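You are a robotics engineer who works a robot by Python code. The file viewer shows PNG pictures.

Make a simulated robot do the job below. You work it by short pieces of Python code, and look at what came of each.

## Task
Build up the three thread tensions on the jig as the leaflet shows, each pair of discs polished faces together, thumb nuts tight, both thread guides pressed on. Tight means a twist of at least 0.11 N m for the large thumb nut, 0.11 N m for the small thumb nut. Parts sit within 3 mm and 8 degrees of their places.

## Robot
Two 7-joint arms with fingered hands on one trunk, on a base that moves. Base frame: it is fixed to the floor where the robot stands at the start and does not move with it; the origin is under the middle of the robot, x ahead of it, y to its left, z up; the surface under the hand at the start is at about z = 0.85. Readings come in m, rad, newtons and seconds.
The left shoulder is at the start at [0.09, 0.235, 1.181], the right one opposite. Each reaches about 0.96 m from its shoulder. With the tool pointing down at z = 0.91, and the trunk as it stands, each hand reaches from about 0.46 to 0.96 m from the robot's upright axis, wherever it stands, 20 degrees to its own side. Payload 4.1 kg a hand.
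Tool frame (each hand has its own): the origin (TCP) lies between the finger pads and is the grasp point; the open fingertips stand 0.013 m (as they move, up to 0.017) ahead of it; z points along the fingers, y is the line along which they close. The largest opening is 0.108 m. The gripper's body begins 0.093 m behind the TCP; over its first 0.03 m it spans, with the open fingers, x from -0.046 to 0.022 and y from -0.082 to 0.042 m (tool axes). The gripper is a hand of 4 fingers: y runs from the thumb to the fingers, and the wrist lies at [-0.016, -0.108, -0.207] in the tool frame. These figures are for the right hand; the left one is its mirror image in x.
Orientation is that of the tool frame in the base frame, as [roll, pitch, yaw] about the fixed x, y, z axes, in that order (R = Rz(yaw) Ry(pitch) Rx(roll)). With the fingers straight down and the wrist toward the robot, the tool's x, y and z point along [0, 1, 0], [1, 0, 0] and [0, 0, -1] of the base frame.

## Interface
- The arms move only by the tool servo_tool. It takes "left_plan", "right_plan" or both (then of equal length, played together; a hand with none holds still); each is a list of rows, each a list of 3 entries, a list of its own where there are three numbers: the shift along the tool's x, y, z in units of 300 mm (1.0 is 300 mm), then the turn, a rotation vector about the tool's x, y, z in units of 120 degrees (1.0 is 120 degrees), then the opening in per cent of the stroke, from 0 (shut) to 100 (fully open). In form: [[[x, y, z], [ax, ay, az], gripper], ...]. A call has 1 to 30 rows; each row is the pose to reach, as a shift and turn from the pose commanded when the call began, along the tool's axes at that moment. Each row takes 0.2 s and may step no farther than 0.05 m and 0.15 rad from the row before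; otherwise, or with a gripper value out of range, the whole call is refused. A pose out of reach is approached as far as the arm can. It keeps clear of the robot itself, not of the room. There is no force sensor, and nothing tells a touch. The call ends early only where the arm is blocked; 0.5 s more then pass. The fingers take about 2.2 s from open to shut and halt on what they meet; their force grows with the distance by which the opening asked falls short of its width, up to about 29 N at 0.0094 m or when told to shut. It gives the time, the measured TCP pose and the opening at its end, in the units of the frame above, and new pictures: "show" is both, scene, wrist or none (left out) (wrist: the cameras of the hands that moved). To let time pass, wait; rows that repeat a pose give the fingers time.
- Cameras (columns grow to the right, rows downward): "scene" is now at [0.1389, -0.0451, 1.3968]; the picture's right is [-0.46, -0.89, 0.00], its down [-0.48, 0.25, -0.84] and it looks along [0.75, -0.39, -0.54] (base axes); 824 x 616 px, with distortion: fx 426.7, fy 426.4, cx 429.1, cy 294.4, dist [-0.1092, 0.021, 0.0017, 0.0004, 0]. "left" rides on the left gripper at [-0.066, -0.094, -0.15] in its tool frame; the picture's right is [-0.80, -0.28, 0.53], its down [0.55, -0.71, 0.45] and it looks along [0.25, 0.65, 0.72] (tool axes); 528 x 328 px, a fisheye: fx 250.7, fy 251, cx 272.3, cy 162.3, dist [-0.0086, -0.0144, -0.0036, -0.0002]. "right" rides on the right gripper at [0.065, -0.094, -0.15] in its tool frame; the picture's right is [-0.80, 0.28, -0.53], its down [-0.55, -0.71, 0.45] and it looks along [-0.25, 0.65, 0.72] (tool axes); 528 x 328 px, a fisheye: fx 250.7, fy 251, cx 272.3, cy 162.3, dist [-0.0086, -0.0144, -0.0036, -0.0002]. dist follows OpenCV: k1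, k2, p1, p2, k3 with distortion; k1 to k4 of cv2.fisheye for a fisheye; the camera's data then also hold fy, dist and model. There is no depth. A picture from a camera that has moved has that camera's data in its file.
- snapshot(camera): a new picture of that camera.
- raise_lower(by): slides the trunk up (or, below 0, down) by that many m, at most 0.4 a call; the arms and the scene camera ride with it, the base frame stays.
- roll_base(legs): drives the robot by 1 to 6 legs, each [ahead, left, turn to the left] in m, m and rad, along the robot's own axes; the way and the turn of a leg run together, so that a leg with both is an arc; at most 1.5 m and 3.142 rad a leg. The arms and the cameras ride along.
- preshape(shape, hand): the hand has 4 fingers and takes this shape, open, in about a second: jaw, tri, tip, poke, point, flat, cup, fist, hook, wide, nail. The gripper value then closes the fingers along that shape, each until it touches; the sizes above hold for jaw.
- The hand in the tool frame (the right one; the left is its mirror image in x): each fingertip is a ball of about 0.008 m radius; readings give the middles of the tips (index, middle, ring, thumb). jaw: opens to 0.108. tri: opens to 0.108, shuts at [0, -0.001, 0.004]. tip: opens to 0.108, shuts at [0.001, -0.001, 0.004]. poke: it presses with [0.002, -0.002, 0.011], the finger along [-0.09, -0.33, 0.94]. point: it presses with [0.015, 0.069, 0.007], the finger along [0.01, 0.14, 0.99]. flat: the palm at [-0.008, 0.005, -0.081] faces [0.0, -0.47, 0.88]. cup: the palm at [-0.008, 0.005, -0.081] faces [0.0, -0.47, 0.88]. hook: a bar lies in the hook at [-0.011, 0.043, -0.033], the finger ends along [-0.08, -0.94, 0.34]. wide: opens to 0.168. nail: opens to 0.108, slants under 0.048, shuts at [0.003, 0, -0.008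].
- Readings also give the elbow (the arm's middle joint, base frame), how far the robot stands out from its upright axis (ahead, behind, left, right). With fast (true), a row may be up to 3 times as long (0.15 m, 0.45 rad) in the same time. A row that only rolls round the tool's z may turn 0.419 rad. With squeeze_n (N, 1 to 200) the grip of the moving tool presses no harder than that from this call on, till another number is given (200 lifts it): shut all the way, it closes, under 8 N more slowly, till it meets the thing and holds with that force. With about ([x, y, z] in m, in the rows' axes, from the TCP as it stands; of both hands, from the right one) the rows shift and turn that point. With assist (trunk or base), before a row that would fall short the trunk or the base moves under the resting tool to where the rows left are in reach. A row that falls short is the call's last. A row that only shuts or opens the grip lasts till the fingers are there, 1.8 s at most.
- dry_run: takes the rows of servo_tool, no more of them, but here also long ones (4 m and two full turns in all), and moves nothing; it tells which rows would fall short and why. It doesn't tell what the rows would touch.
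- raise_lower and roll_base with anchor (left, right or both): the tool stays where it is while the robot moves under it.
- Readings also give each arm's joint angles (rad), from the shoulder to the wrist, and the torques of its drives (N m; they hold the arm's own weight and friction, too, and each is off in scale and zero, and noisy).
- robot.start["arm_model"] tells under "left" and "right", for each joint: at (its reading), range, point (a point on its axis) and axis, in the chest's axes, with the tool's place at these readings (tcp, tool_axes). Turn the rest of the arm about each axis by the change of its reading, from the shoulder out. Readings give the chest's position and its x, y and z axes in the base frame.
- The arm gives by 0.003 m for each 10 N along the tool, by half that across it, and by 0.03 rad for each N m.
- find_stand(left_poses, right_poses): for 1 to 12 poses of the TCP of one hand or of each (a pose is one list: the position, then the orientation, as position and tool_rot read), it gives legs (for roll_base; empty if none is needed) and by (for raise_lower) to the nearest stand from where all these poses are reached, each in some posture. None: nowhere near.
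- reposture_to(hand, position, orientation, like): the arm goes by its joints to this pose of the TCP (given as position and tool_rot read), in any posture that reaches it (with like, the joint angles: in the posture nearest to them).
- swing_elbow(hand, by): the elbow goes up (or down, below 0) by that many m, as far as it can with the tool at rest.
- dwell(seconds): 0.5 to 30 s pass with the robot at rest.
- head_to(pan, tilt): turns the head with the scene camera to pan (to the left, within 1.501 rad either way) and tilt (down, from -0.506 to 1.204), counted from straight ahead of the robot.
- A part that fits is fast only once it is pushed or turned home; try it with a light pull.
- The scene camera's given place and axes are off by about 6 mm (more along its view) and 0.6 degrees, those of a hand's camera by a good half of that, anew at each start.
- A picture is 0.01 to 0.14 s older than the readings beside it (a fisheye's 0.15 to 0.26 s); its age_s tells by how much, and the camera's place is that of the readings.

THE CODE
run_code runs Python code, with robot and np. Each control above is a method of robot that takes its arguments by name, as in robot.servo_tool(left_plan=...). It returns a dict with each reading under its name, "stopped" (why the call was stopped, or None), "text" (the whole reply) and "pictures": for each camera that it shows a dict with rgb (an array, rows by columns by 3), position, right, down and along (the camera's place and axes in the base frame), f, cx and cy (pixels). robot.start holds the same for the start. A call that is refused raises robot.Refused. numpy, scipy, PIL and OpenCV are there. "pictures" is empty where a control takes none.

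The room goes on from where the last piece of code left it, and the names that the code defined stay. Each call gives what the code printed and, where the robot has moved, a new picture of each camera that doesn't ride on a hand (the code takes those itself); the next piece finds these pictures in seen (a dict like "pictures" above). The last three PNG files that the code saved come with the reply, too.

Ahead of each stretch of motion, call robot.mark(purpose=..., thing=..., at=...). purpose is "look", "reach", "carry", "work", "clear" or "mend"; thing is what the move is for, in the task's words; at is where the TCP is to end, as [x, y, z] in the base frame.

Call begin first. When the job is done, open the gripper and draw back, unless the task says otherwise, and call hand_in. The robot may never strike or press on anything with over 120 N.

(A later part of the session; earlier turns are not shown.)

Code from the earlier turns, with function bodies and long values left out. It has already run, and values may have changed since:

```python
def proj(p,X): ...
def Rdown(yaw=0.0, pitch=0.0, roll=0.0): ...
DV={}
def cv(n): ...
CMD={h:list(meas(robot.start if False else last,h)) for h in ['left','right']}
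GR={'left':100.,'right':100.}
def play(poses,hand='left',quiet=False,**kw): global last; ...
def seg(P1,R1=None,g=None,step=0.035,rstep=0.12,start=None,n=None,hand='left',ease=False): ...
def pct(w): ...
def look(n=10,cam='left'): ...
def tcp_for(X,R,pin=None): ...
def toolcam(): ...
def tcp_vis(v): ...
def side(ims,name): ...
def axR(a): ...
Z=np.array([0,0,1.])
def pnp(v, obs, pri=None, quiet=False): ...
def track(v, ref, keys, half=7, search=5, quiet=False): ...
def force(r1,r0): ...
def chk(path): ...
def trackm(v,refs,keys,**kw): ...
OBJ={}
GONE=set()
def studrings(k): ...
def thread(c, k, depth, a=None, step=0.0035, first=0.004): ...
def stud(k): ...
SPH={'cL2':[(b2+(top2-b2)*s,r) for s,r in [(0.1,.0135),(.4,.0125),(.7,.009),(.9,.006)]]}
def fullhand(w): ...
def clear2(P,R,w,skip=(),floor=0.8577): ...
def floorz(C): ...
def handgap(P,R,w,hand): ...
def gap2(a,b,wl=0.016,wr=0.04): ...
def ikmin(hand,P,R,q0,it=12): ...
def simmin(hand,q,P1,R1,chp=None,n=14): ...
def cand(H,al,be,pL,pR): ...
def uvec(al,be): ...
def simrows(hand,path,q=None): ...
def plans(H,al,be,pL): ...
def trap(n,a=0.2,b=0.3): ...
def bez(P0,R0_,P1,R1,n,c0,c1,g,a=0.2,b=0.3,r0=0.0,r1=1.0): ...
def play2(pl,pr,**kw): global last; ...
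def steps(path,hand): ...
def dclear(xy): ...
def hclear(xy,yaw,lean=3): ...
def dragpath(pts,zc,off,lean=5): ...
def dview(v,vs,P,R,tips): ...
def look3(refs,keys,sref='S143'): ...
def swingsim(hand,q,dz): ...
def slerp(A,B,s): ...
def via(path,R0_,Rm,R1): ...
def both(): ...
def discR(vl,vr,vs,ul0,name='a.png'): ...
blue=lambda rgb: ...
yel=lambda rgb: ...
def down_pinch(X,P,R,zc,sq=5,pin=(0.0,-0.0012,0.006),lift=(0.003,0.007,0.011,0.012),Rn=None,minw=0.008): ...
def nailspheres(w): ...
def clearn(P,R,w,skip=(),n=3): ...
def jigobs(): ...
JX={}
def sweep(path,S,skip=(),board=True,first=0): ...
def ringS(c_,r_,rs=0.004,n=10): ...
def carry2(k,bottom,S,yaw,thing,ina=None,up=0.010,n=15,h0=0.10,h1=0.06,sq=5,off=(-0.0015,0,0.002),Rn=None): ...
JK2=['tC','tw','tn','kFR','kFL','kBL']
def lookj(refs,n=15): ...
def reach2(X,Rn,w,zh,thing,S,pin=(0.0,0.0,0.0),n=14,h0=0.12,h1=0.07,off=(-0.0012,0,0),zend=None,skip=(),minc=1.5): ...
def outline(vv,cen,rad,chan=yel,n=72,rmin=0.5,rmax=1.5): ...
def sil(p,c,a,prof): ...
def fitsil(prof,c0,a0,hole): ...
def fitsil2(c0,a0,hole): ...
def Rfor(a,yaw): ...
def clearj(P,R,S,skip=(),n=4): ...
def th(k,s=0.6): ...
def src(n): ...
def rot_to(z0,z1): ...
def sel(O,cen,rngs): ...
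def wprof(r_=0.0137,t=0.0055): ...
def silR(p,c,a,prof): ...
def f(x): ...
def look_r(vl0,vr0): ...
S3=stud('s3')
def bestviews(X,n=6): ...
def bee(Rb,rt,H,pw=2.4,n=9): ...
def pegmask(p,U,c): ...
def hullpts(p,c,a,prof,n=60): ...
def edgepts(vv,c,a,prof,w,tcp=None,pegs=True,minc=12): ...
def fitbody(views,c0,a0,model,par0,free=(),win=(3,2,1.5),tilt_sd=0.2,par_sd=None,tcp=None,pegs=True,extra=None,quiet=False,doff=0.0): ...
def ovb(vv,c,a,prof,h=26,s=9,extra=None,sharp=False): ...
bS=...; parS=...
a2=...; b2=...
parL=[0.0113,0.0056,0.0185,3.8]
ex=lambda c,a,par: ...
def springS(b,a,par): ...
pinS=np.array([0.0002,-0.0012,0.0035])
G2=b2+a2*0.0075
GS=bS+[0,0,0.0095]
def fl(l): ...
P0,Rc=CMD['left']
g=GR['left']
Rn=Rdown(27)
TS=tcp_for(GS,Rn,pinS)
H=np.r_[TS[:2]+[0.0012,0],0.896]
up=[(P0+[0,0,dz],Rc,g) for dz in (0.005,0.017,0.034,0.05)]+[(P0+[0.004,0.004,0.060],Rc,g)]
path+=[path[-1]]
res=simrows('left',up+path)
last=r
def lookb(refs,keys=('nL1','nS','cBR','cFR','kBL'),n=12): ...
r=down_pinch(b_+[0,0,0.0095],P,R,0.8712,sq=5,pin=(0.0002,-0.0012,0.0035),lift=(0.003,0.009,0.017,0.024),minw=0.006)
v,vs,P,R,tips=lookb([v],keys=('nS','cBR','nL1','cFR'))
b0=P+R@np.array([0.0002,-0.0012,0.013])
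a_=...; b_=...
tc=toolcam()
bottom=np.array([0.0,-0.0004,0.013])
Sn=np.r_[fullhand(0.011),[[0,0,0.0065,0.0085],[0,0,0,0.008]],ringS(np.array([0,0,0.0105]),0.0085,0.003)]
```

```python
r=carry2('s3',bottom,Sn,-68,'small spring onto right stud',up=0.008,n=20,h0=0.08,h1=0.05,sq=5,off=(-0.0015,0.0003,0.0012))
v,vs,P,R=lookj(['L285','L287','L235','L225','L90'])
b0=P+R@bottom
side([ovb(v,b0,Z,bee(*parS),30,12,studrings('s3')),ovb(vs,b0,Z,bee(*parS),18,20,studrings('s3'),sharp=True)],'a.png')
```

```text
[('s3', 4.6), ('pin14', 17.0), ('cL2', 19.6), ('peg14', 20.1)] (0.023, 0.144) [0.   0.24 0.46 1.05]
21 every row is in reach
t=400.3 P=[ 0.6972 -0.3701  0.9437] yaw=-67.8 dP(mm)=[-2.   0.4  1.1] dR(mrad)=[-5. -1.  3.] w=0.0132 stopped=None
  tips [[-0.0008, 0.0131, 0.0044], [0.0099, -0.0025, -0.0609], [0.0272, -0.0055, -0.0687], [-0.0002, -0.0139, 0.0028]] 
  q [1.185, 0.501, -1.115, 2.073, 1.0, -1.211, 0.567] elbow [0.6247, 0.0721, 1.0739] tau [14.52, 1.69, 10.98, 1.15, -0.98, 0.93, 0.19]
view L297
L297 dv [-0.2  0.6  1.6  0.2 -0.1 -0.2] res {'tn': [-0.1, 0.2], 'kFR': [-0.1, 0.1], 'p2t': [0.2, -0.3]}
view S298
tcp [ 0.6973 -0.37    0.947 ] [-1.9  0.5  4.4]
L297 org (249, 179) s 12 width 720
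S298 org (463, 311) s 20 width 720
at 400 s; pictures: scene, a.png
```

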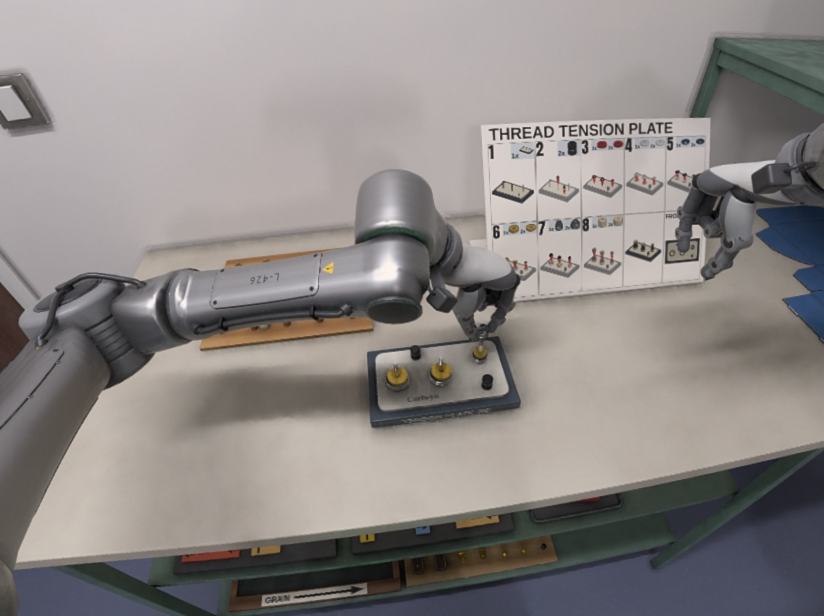

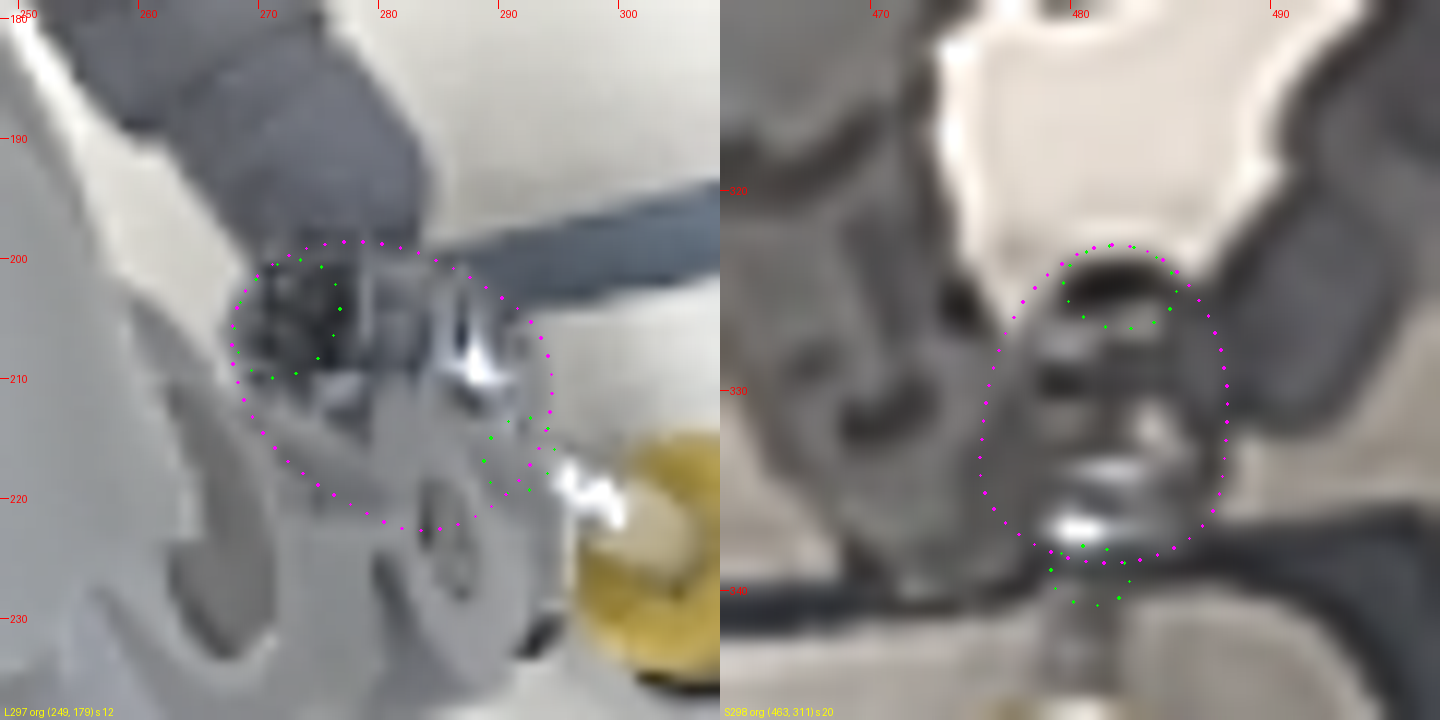

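```python
ina=np.array([-0.09,0,-1]); ina/=np.linalg.norm(ina); bottom=np.array([0.0005,-0.0004,0.0128])
Pz=P.copy(); Pz[2]=0.9455
path=thread(Pz+R@bottom,'s3',0.018,R@ina,step=0.005,first=0.005)
dd=CMD['left'][0]-Pz
r0=last; r=play(path+[path[-1]],squeeze_n=5); print(force(r,r0))
v,vs,P,R=lookj([v])
b0=P+R@bottom; print((b0-S3)*1000)
side([ovb(v,b0,R@ina,bee(*parS),30,12,studrings('s3')),ovb(vs,b0,R@ina,bee(*parS),18,20,studrings('s3'),sharp=True)],'a.png')
```

```text
t=401.9 P=[ 0.6995 -0.3715  0.9158] yaw=-68.0 dP(mm)=[-0.5 -0.9  1.2] dR(mrad)=[-2. -0.  1.] w=0.0132 stopped=None
  tips [[-0.0008, 0.0131, 0.0044], [0.0099, -0.0025, -0.0609], [0.0272, -0.0055, -0.0687], [-0.0002, -0.0139, 0.0028]] 
  q [1.145, 0.501, -1.126, 2.019, 1.054, -1.143, 0.525] elbow [0.6187, 0.0727, 1.0587] tau [14.63, 1.94, 10.45, 2.54, -0.91, 1.05, 0.13]
[-1.3  0.6  1.3]
view L299
L299 dv [-0.8  0.7  2.4 -0.1  0.2  0.1] res {'tn': [0.1, 0.1], 'kFR': [0.0, -0.2], 'p2t': [-0.1, 0.1]}
view S300
tcp [ 0.6979 -0.3704  0.9198] [-2.   0.3  5.2]
[ -0.4113  -0.3114 -15.8126]
L299 org (249, 178) s 12 width 720
S300 org (462, 324) s 20 width 720
at 402 s; pictures: scene, a.png
```

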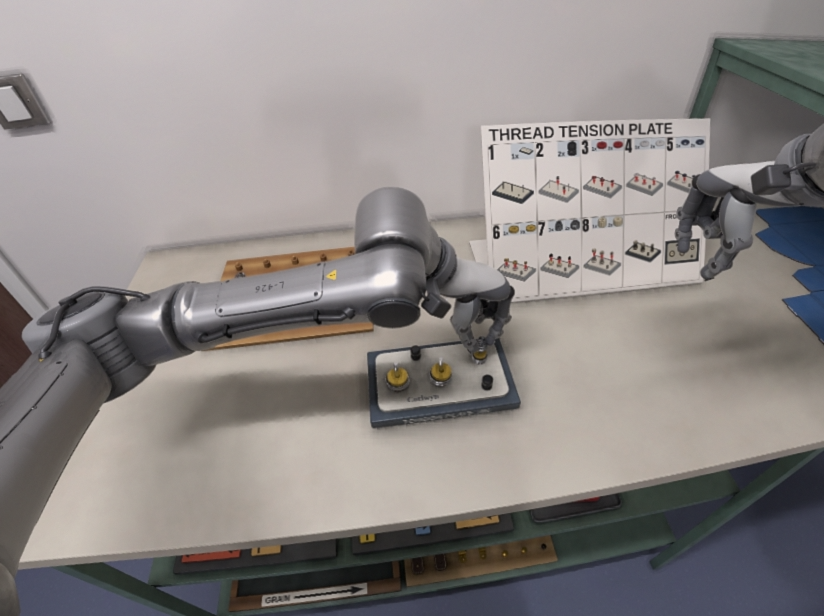

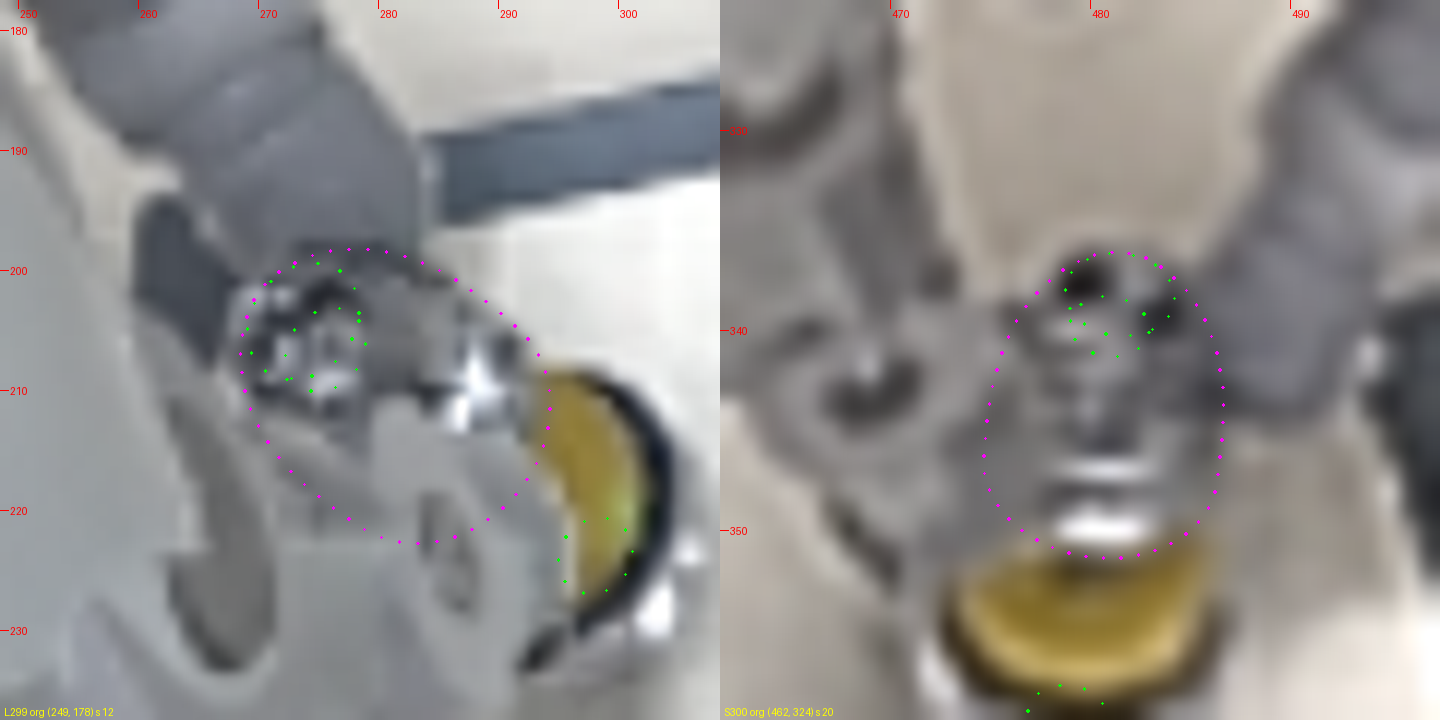

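```python
P0,Rc=CMD['left']; T=P0+np.array([0,0,-0.0082]); g=pct(0.026); r0=last
r=play(seg(T,n=3,ease=True)+[(T,Rc,g),(T,Rc,g)],squeeze_n=5); print(force(r,r0))
v,vs,P,R=lookj([v])
seat=np.r_[S3[:2],0.8964]
side([ovb(v,seat,Z,bee(*parS),30,12,studrings('s3')),ovb(vs,seat,Z,bee(*parS),18,20,studrings('s3'),sharp=True)],'a.png')
```

```text
t=403.9 P=[ 0.6976 -0.3702  0.9076] yaw=-67.8 dP(mm)=[-2.4  0.4  1.2] dR(mrad)=[ 0. -2.  4.] w=0.0276 stopped=None
  tips [[0.0006, 0.0205, 0.0042], [0.0094, -0.0066, -0.0544], [0.0275, -0.0071, -0.0602], [0.0007, -0.0207, 0.0028]] 
  q [1.131, 0.496, -1.136, 2.014, 1.037, -1.134, 0.522] elbow [0.6186, 0.0723, 1.0525] tau [14.73, 0.78, 10.4, 3.22, -0.84, 0.95, 0.11]
[-0.9  0.4  0.5]
view L301
L301 dv [-0.2 -0.4 -0.5  0.   0.  -0.7] res {'tn': [-0.2, -0.0], 'kFR': [0.1, -0.1], 'p2t': [0.1, 0.1]}
view S302
tcp [ 0.6977 -0.3705  0.9087] [-2.3  0.1  2.3]
L301 org (248, 179) s 12 width 720
S302 org (462, 329) s 20 width 720
at 404 s; pictures: scene, a.png
```

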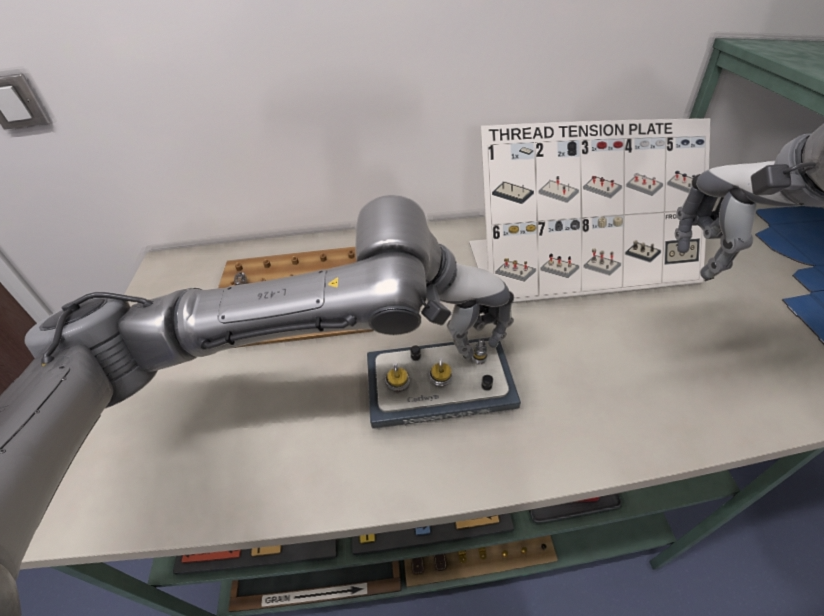

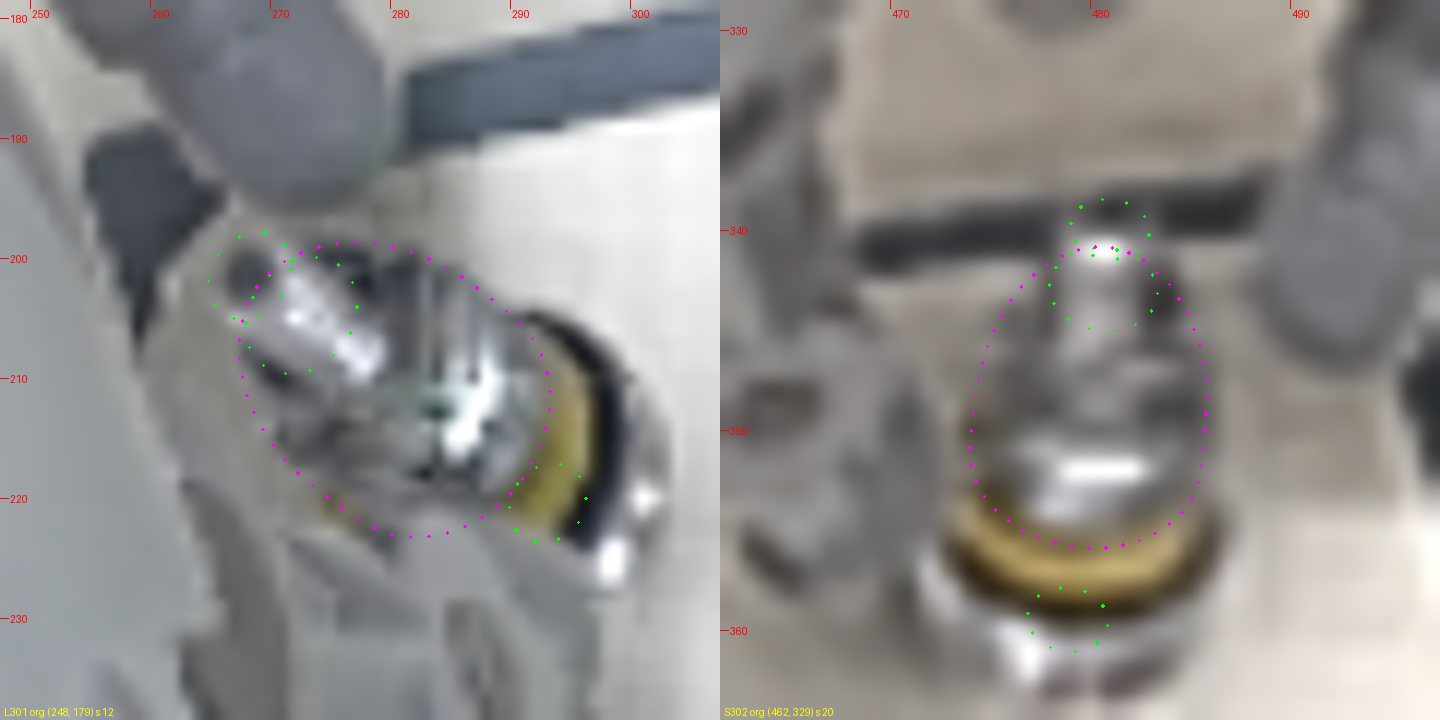

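```python
JX['c3']=(S3[:2],0.0088,0.917)
a_=a2*0.75+Z*0.25; a_/=np.linalg.norm(a_); Rn=Rfor(a_,-3); T2=tcp_for(G2,Rn,pinS)
H=T2+np.array([0.0013,-0.0003,0])-Rn[:,2]*0.028
P0,Rc=CMD['left']; g=pct(0.031)
path=[(P0+[0,0,dz],Rc,GR['left']) for dz in (0.005,0.016)]
path+=bez(path[-1][0],Rc,H,Rn,15,np.array([0,0,0.09]),-Rn[:,2]*0.05,g,a=0.12,b=0.35,r0=0.07,r1=0.92); path+=[path[-1]]
res=simrows('left',path); sw=sweep(path,fullhand(0.028),first=1); print(np.round(res[1:5],2),res[0].round(2),sw,steps(path,'left'))
assert chk(path) and steps(path,'left')[1]<0.15 and res[4]>0.98 and sw[0][1]>2
robot.mark(purpose='reach',thing='large spring',at=T2.tolist())
r=play(path)
v,vs,P,R,tips=lookb(['L269','L273','L293','L277','L199'])
b_,a_,_=fitbody([v,'L271','L144','L128'],b2,a2,bee,parL,tilt_sd=0.05,win=(2.5,1.5),tcp=None,doff=0.7)
side([ovb(v,b2,a2,bee(*parL),44,9,tips),ovb(vs,b2,a2,bee(*parL),22,18,tips,sharp=True)],'a.png')
```

```text
[0.   0.4  0.45 1.06] [ 1.34  0.37 -1.37  1.33  0.66 -1.55  1.07] [('c3', 3.7), ('s3', 9.2), ('w3', 10.4), ('d3', 12.0)] (0.029, 0.128)
18 every row is in reach
t=407.9 P=[ 0.94   -0.2041  0.9012] yaw=-2.9 dP(mm)=[-1.5  0.2  1.5] dR(mrad)=[-5. -0. -3.] w=0.0312 stopped=None
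  tips [[0.0001, 0.0234, 0.0041], [0.0103, -0.0039, -0.0508], [0.0275, -0.0071, -0.0602], [0.0009, -0.0227, 0.0027]] 
  q [1.33, 0.387, -1.351, 1.365, 0.639, -1.574, 1.075] elbow [0.6404, 0.0135, 1.1077] tau [17.97, 2.81, 9.71, 0.33, -1.16, -0.1, 0.23]
view L303
L303 dv [ 1.2 -1.   0.2 -1.4 -1.5  0.7] res {'nL1': [1.7, 0.1], 'cBR': [-1.1, -0.1]}
view S304
tcp [ 0.94   -0.2033  0.9027] [-1.5  1.   3.1]
base [ 0.9396 -0.1844  0.8653] axis [ 0.009 -0.652  0.758] tilt 40.7 par [0.0113 0.0056 0.0185 3.8   ] rms 0.77 n [45, 42, 50, 43] off [ 0.5  0.7  0.4 -0.  -0.4  0.6 -0.4  0.1]
L303 org (254, 174) s 9 width 792
S304 org (338, 245) s 18 width 792
at 408 s; pictures: scene, a.png
```

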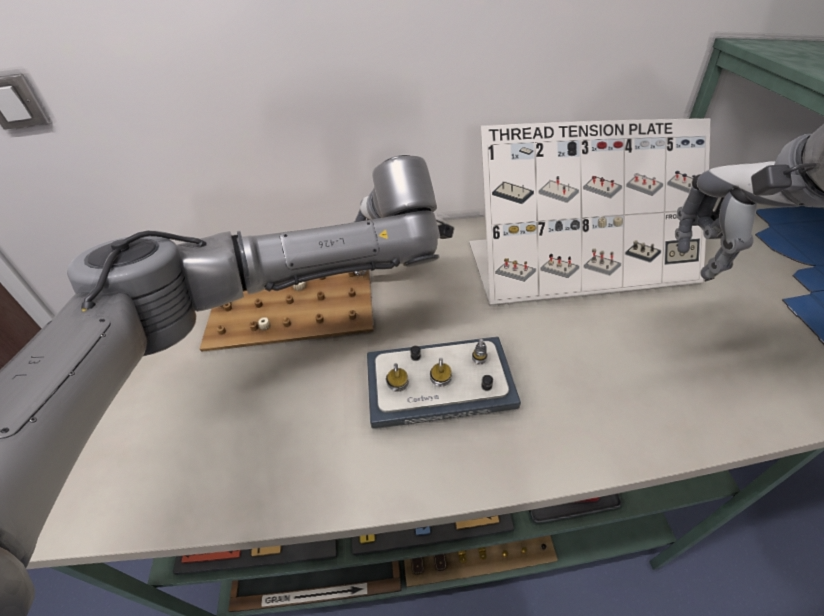

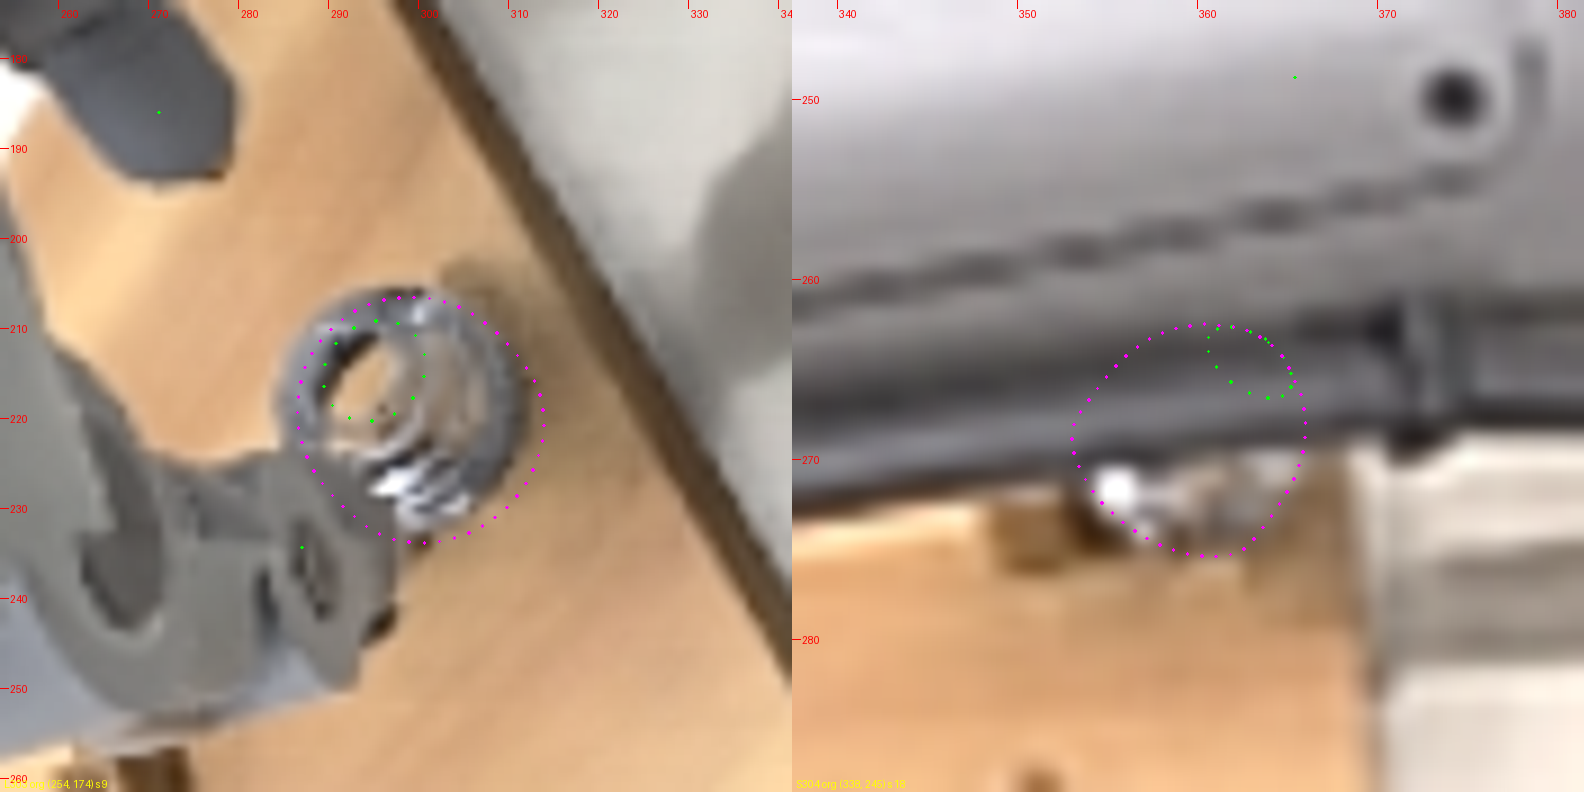

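```python
DV[v]=np.zeros(6); P,R=tcp_vis(v); print((P-CMD['left'][0])*1000); tips=P+np.array(last['left_fingertips'])[[0,3]]@R.T
a2m=(a2+a_)/2; a2m/=np.linalg.norm(a2m); vd=b2-cv(v)['position']; vd/=np.linalg.norm(vd)
b_,aa_,_=fitbody([v],b2+[0,0.001,0],a2m,bee,parL,tilt_sd=0.03,win=(3,2,1.5),tcp=(P,R,fullhand(0.031)),pegs=False,extra=lambda c,a,par:[(c-b2)@vd/0.0002])
G=b_+aa_*0.0075; print('in hand',(R.T@(G-P)*1000).round(1),R.T@aa_)
ovb(v,b_,aa_,bee(*parL),34,12,tips).save('a.png')
```

```text
[-2.8079  2.1125  2.9091]
base [ 0.9394 -0.1842  0.8666] axis [-0.016 -0.608  0.794] tilt 37.4 par [0.0113 0.0056 0.0185 3.8   ] rms 0.72 n [41] off 
in hand [-1.7  0.4 32.9] [-0.1814  0.0003 -0.9834]
L303 org (263, 182) s 12 width 816
at 408 s; pictures: a.png
```

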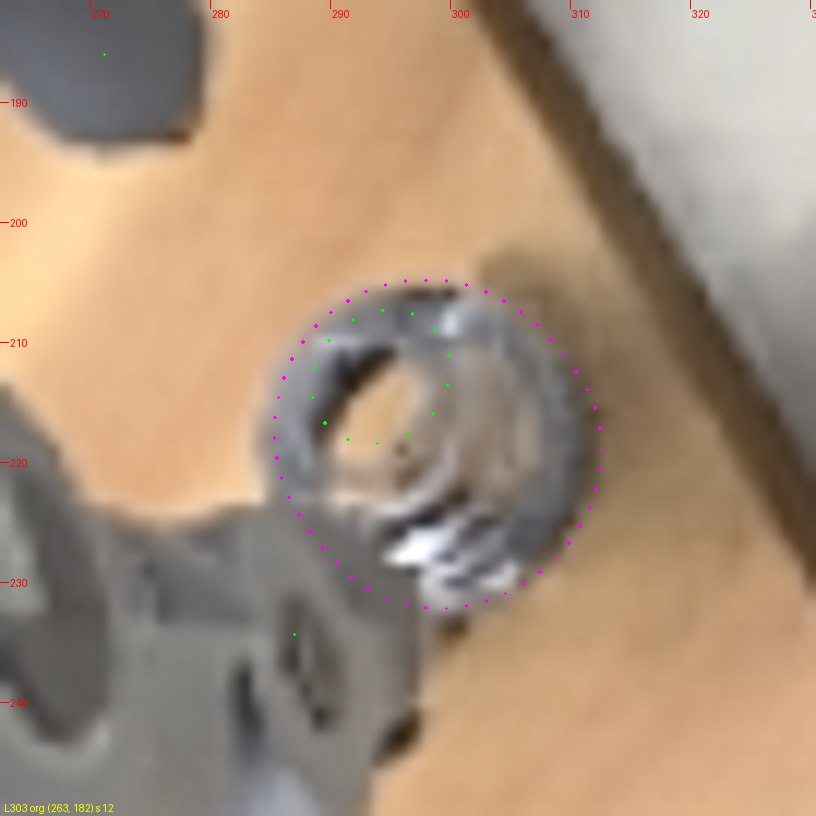

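```python
P0,Rc=CMD['left']; g=GR['left']; d=np.array([-0.0015,0.0011,0.0296]); T=P0+Rc@d
print(fl(clear2(P+R@d,R,0.031,skip=('cL2',))),(P+R@d)[2])
path=[(P0+Rc@np.r_[d[:2]*min(1,2*s),d[2]*s],Rc,g) for s in (0.15,0.45,0.75,0.95,1,1)]
r=play(path+[(T,Rc,0),(T,Rc,0)],squeeze_n=5)
v=look(12)
ovb(v,P+R@d+R@(np.array([0.0002,-0.0008,0.0033]))-aa_*0.0075,aa_,bee(*parL),34,12).save('a.png')
```

```text
[('peg24', 10.9), ('pin24', 14.2), ('peg34', 19.4)] 0.8754963735035987
t=410.5 P=[ 0.9401 -0.1938  0.8733] yaw=-3.0 dP(mm)=[-2.6 -1.6  0.7] dR(mrad)=[-6.  1. -5.] w=0.0169 stopped=None
  tips [[-0.0011, 0.0154, 0.0031], [0.0089, -0.004, -0.058], [0.0265, -0.0068, -0.0671], [0.0002, -0.0183, 0.0024]] 
  q [1.297, 0.396, -1.386, 1.354, 0.618, -1.525, 1.093] elbow [0.641, 0.0178, 1.0947] tau [17.97, 3.1, 8.94, 0.46, -1.2, -0.33, 0.19]
view L305
L305 org (243, 177) s 12 width 816
at 410 s; pictures: scene, a.png
```

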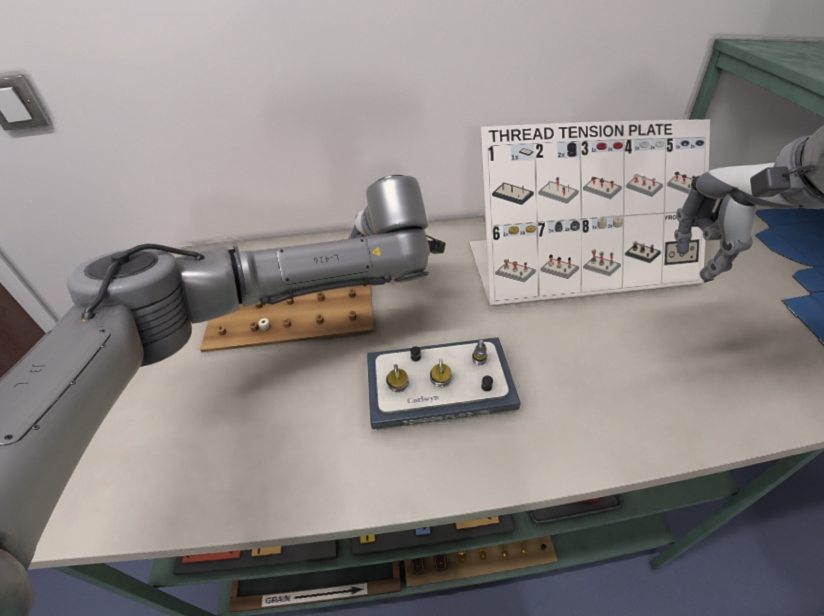

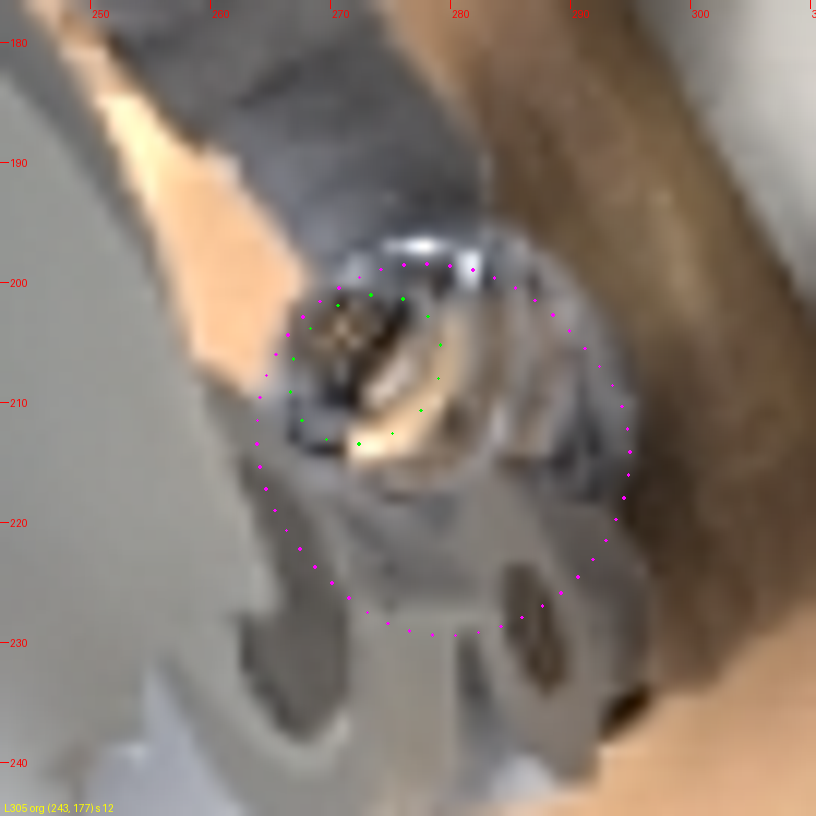

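```python
P,R=tcp_vis(v); ina0=np.array([-0.16,0,-0.987]); mid0=np.array([-0.0003,-0.0012,0.003])
b_,aa_,_=fitbody([v],P+R@(mid0-ina0*0.0075),R@ina0,bee,parL,tilt_sd=0.08,win=(2.5,1.5),tcp=(P,R,fullhand(0.017)),pegs=False,extra=lambda c,a,par:np.r_[(R.T@(c+a*0.0075-P)-mid0)[1:]/[0.0004,0.0007],(proj(cv(v),c+a*0.0183)[0]-[272.3,206.3])/0.5])
bottom=R.T@(b_-P); ina=R.T@aa_; print(bottom,ina)
ovb(v,b_,aa_,bee(*parL),34,12).save('b.png')
SPH.pop('cL2',None)
Sn=np.r_[fullhand(0.017),[[*(bottom+ina*z),r_] for r_,z in ((0.0095,0.0095),(0.006,0.013))],[[*(bottom+ina*0.003+axR(-ina)@np.array([0.0083*np.cos(t),0.0083*np.sin(t),0])),0.003] for t in np.linspace(0,2*np.pi,12,endpoint=False)]]
P0,Rc=CMD['left']
r=play([(P0+aa_*d_,Rc,0) for d_ in (0.003,0.009,0.016)],squeeze_n=5)
if r['left_grip_width']>0.013:
    r=carry2('s2',bottom,Sn,-68,'large spring onto middle stud',ina=ina,up=0.008,n=16,h0=0.08,h1=0.05,sq=5,off=(-0.0015,0.0003,0.0012))
    v,vs,P,R=lookj(['L235','L225','L211','L285','L297'])
    b0=P+R@bottom; print((b0-stud('s2'))*1000)
    side([ovb(v,b0,R@ina,bee(*parL),30,12,studrings('s2')),ovb(vs,b0,R@ina,bee(*parL),18,20,studrings('s2'),sharp=True)],'a.png')
```

```text
base [ 0.9405 -0.1858  0.867 ] axis [-0.007 -0.658  0.753] tilt 41.2 par [0.0113 0.0056 0.0185 3.8   ] rms 0.8 n [32] off 
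[ 0.0017 -0.0014  0.0095] [-0.2466  0.015  -0.969 ]
L305 org (244, 174) s 12 width 816
t=411.5 P=[ 0.9408 -0.2025  0.8845] yaw=-3.0 dP(mm)=[-1.7  0.2 -0.1] dR(mrad)=[-6.  1. -5.] w=0.0173 stopped=None
  tips [[-0.0012, 0.0154, 0.0039], [0.009, -0.0039, -0.0606], [0.0273, -0.006, -0.0685], [0.0, -0.0179, 0.0028]] 
  q [1.314, 0.382, -1.374, 1.349, 0.628, -1.545, 1.087] elbow [0.637, 0.0144, 1.1002] tau [17.56, 3.63, 9.71, 0.91, -1.15, -0.35, 0.17]
[('s2', 6.6), ('pin24', 20.2), ('peg24', 22.8), ('w2', 32.9)] (0.03, 0.144) [0.   0.38 0.38 1.06]
17 every row is in reach
t=415.1 P=[ 0.6725 -0.309   0.9393] yaw=-67.8 dP(mm)=[-1.5  0.6  0. ] dR(mrad)=[-2.  2.  1.] w=0.0173 stopped=None
  tips [[-0.0012, 0.0154, 0.0039], [0.0095, -0.0032, -0.0607], [0.0273, -0.006, -0.0685], [0.0, -0.0179, 0.0028]] 
  q [1.073, 0.675, -1.005, 2.152, 1.279, -1.11, 0.483] elbow [0.5962, 0.1409, 1.0612] tau [14.5, 1.37, 10.32, 1.93, -0.7, 1.18, 0.1]
view L306
L306 dv [-1.4 -0.2  0.5  0.1  0.2 -0.1] res {'tw': [0.0, 0.1], 'tn': [0.1, -0.1], 'kFR': [0.3, 0.7], 'p2t': [-0.5, -0.8], 'tC': [-0.0, 0.0]}
view S307
tcp [ 0.6715 -0.3082  0.9418] [-2.5  1.4  2.6]
[-1.0419  1.0566  9.3474]
L306 org (248, 178) s 12 width 720
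S307 org (421, 331) s 20 width 720
at 415 s; pictures: scene, b.png, a.png
```

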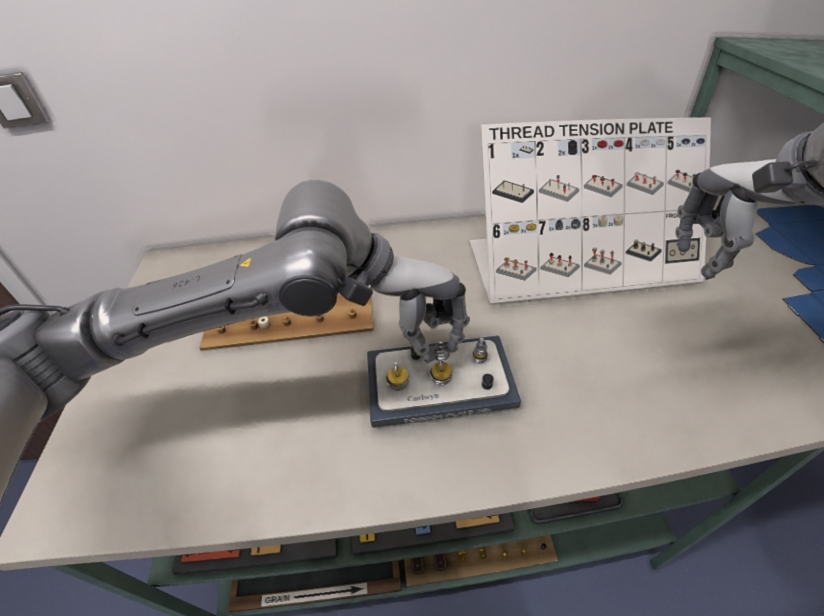

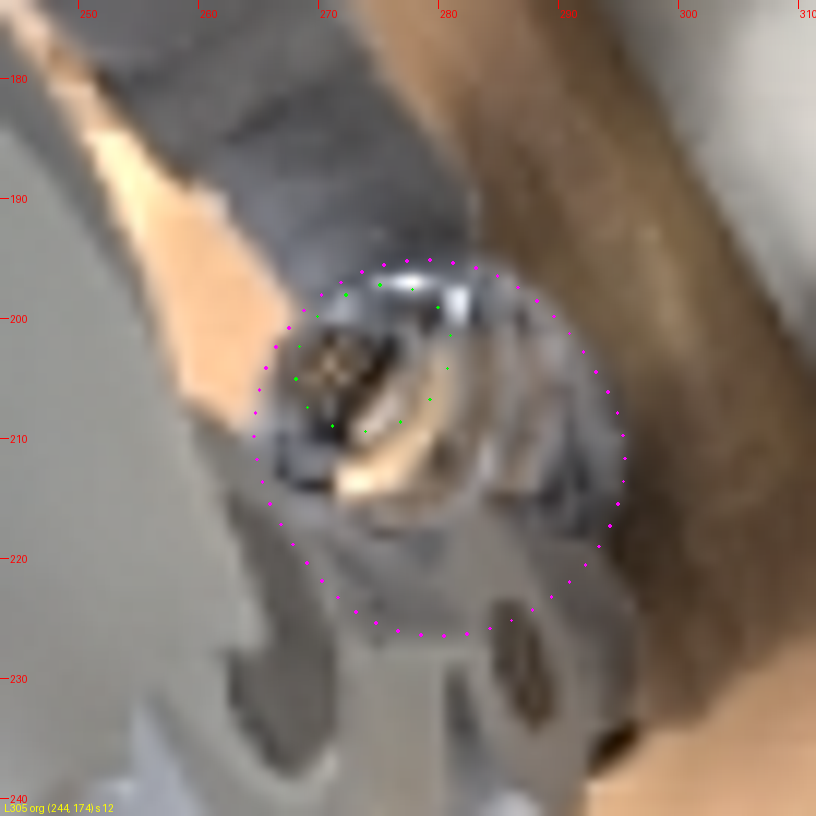

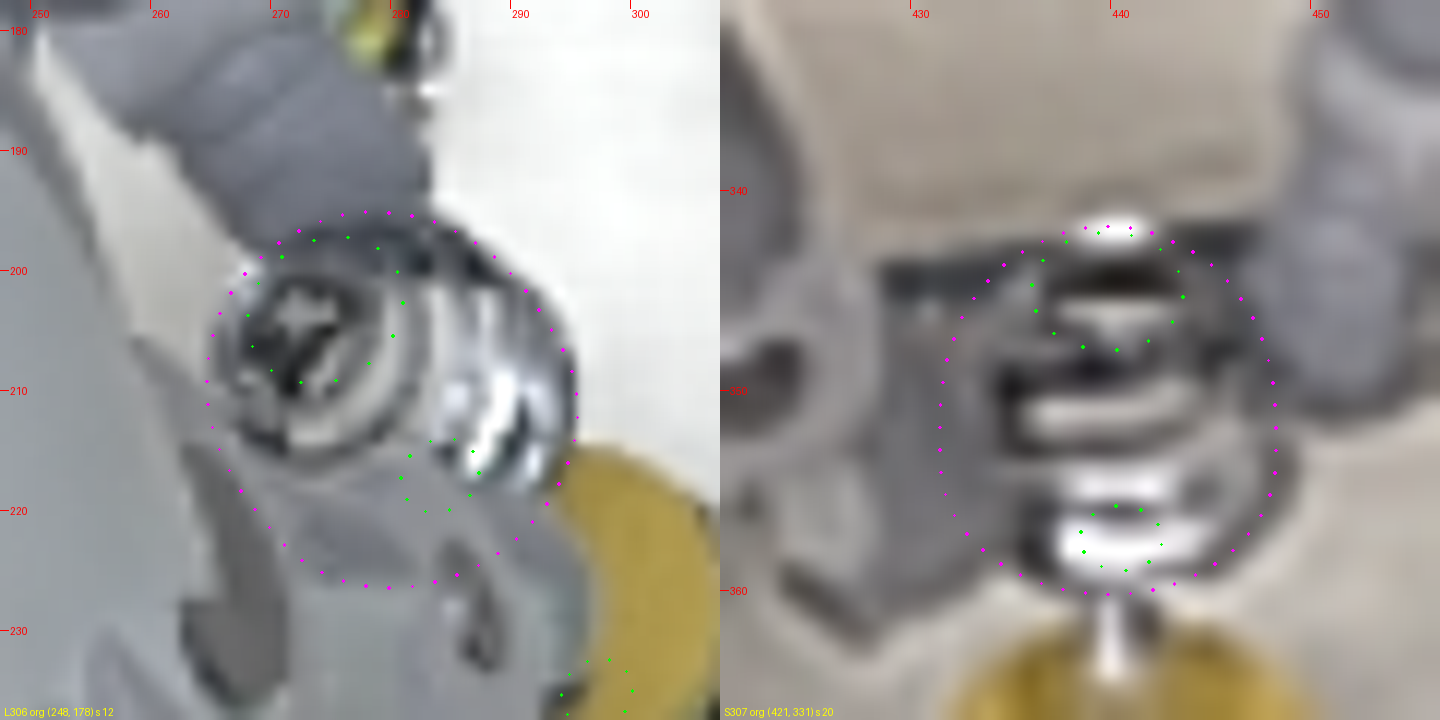

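```python
S2=stud('s2')
def fitheld(v,vs,P,R,b0,a0,par,topL=None,topS=None,w=0.017,model=bee,H=None,tsd=0.15):
    H=H or par[2]-0.0005
    def ex(c,a,p_):
        o=[(c-b0)/0.003]
        if topL is not None: o.append((proj(cv(v),c+a*H)[0]-topL)/0.15)
        if topS is not None: o.append((proj(cv(vs),c+a*H)[0]-topS)/0.12)
        return np.concatenate(o)
    return fitbody([v,vs],b0,a0,model,par,tilt_sd=tsd,win=(2.2,1.5),tcp=(P,R,fullhand(w)[:20]),pegs=False,extra=ex)
b_,aa_,_=fitheld(v,vs,P,R,b0,R@ina,parL,(273.3,206.0),(440.0,344.9))
print((b_-S2)*1000,(b_+aa_*0.018-S2)*1000,R.T@(b_-P),R.T@aa_)
side([ovb(v,b_,aa_,bee(*parL),30,12,studrings('s2')),ovb(vs,b_,aa_,bee(*parL),18,20,studrings('s2'),sharp=True)],'a.png')
```

```text
base [ 0.6705 -0.3093  0.9308] axis [0.094 0.156 0.983] tilt 10.5 par [0.0113 0.0056 0.0185 3.8   ] rms 0.62 n [28, 16] off 
[-1.0135 -0.8472  8.0421] [ 0.6874  1.9547 25.7412] [0.0014 0.0004 0.011 ] [-0.1032 -0.0904 -0.9906]
L306 org (247, 178) s 12 width 720
S307 org (422, 331) s 20 width 720
at 415 s; pictures: a.png
```

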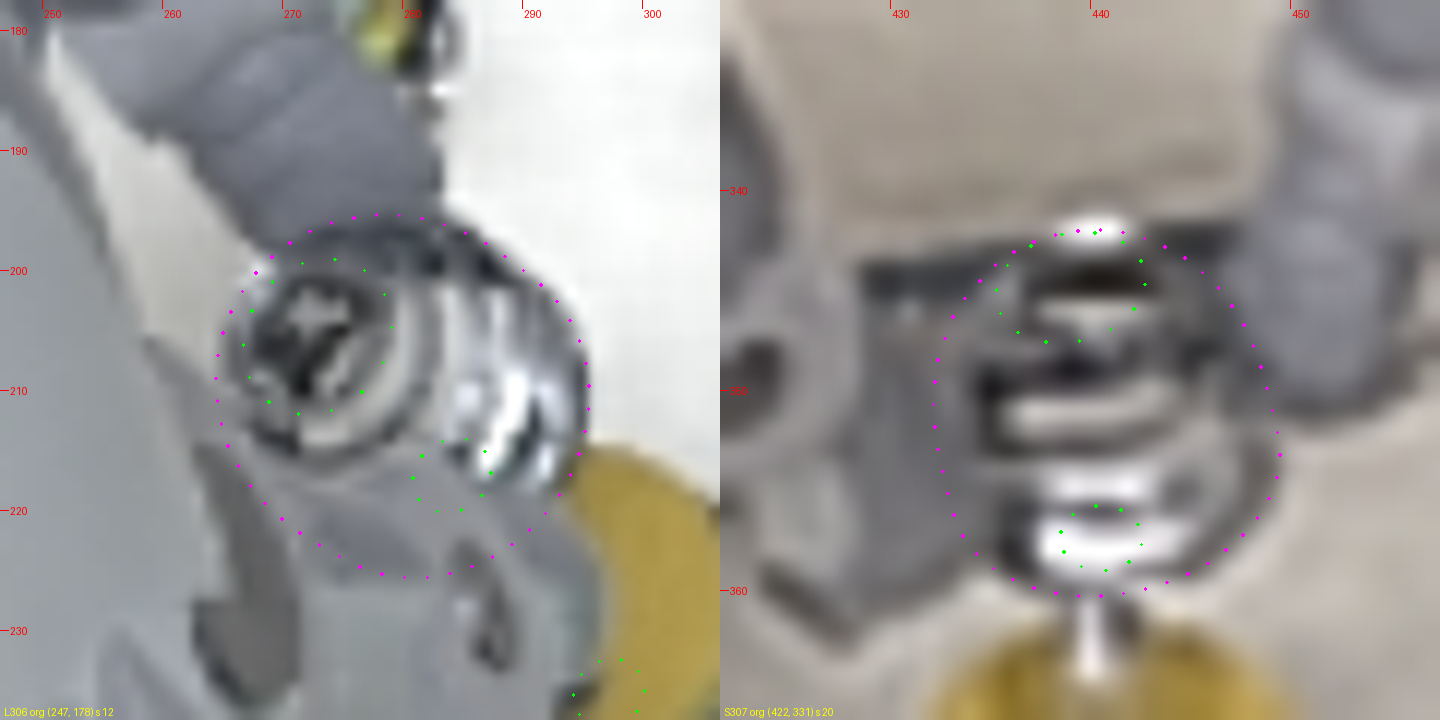

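```python
a_u=np.array([0.07,0.08,1]); a_u/=np.linalg.norm(a_u); b_u=S2+np.array([-0.0009,-0.0005,0.0083])
bottom=R.T@(b_u-P); ina=R.T@a_u
path=thread(b_u,'s2',0.018,a_u,step=0.005,first=0.005); print(steps(path,'left'))
r0=last; r=play(path+[path[-1]],squeeze_n=5); print(force(r,r0))
v,vs,P,R=lookj([v])
b0=P+R@bottom; print((b0-S2)*1000)
side([ovb(v,b0,R@ina,bee(*parL),30,12,studrings('s2')),ovb(vs,b0,R@ina,bee(*parL),18,20,studrings('s2'),sharp=True)],'a.png')
```

```text
(0.005, 0.106)
t=416.9 P=[ 0.6717 -0.31    0.9143] yaw=-67.8 dP(mm)=[-2.7 -0.3  1.2] dR(mrad)=[0. 1. 1.] w=0.0182 stopped=None
  tips [[-0.0013, 0.0154, 0.0041], [0.0091, -0.0026, -0.0613], [0.0262, -0.0041, -0.0685], [0.0011, -0.0179, 0.0027]] 
  q [1.079, 0.648, -1.08, 2.159, 1.15, -1.152, 0.513] elbow [0.6, 0.1332, 1.0569] tau [13.94, 2.75, 10.44, 1.79, -1.04, 0.89, 0.13]
[1.1 1.5 0.4]
view L308
L308 dv [-0.8  0.4  1.2 -0.1  0.1 -1.1] res {'tC': [-0.2, -0.0], 'tw': [-0.2, 0.0], 'tn': [0.1, 0.1], 'kFR': [-0.0, -0.2], 'p2t': [0.4, 0.0]}
view S309
tcp [ 0.6726 -0.309   0.9157] [-1.8  0.8  2.5]
[  0.9257  -0.3686 -17.9427]
L308 org (247, 178) s 12 width 720
S309 org (422, 342) s 20 width 720
at 417 s; pictures: scene, a.png
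```

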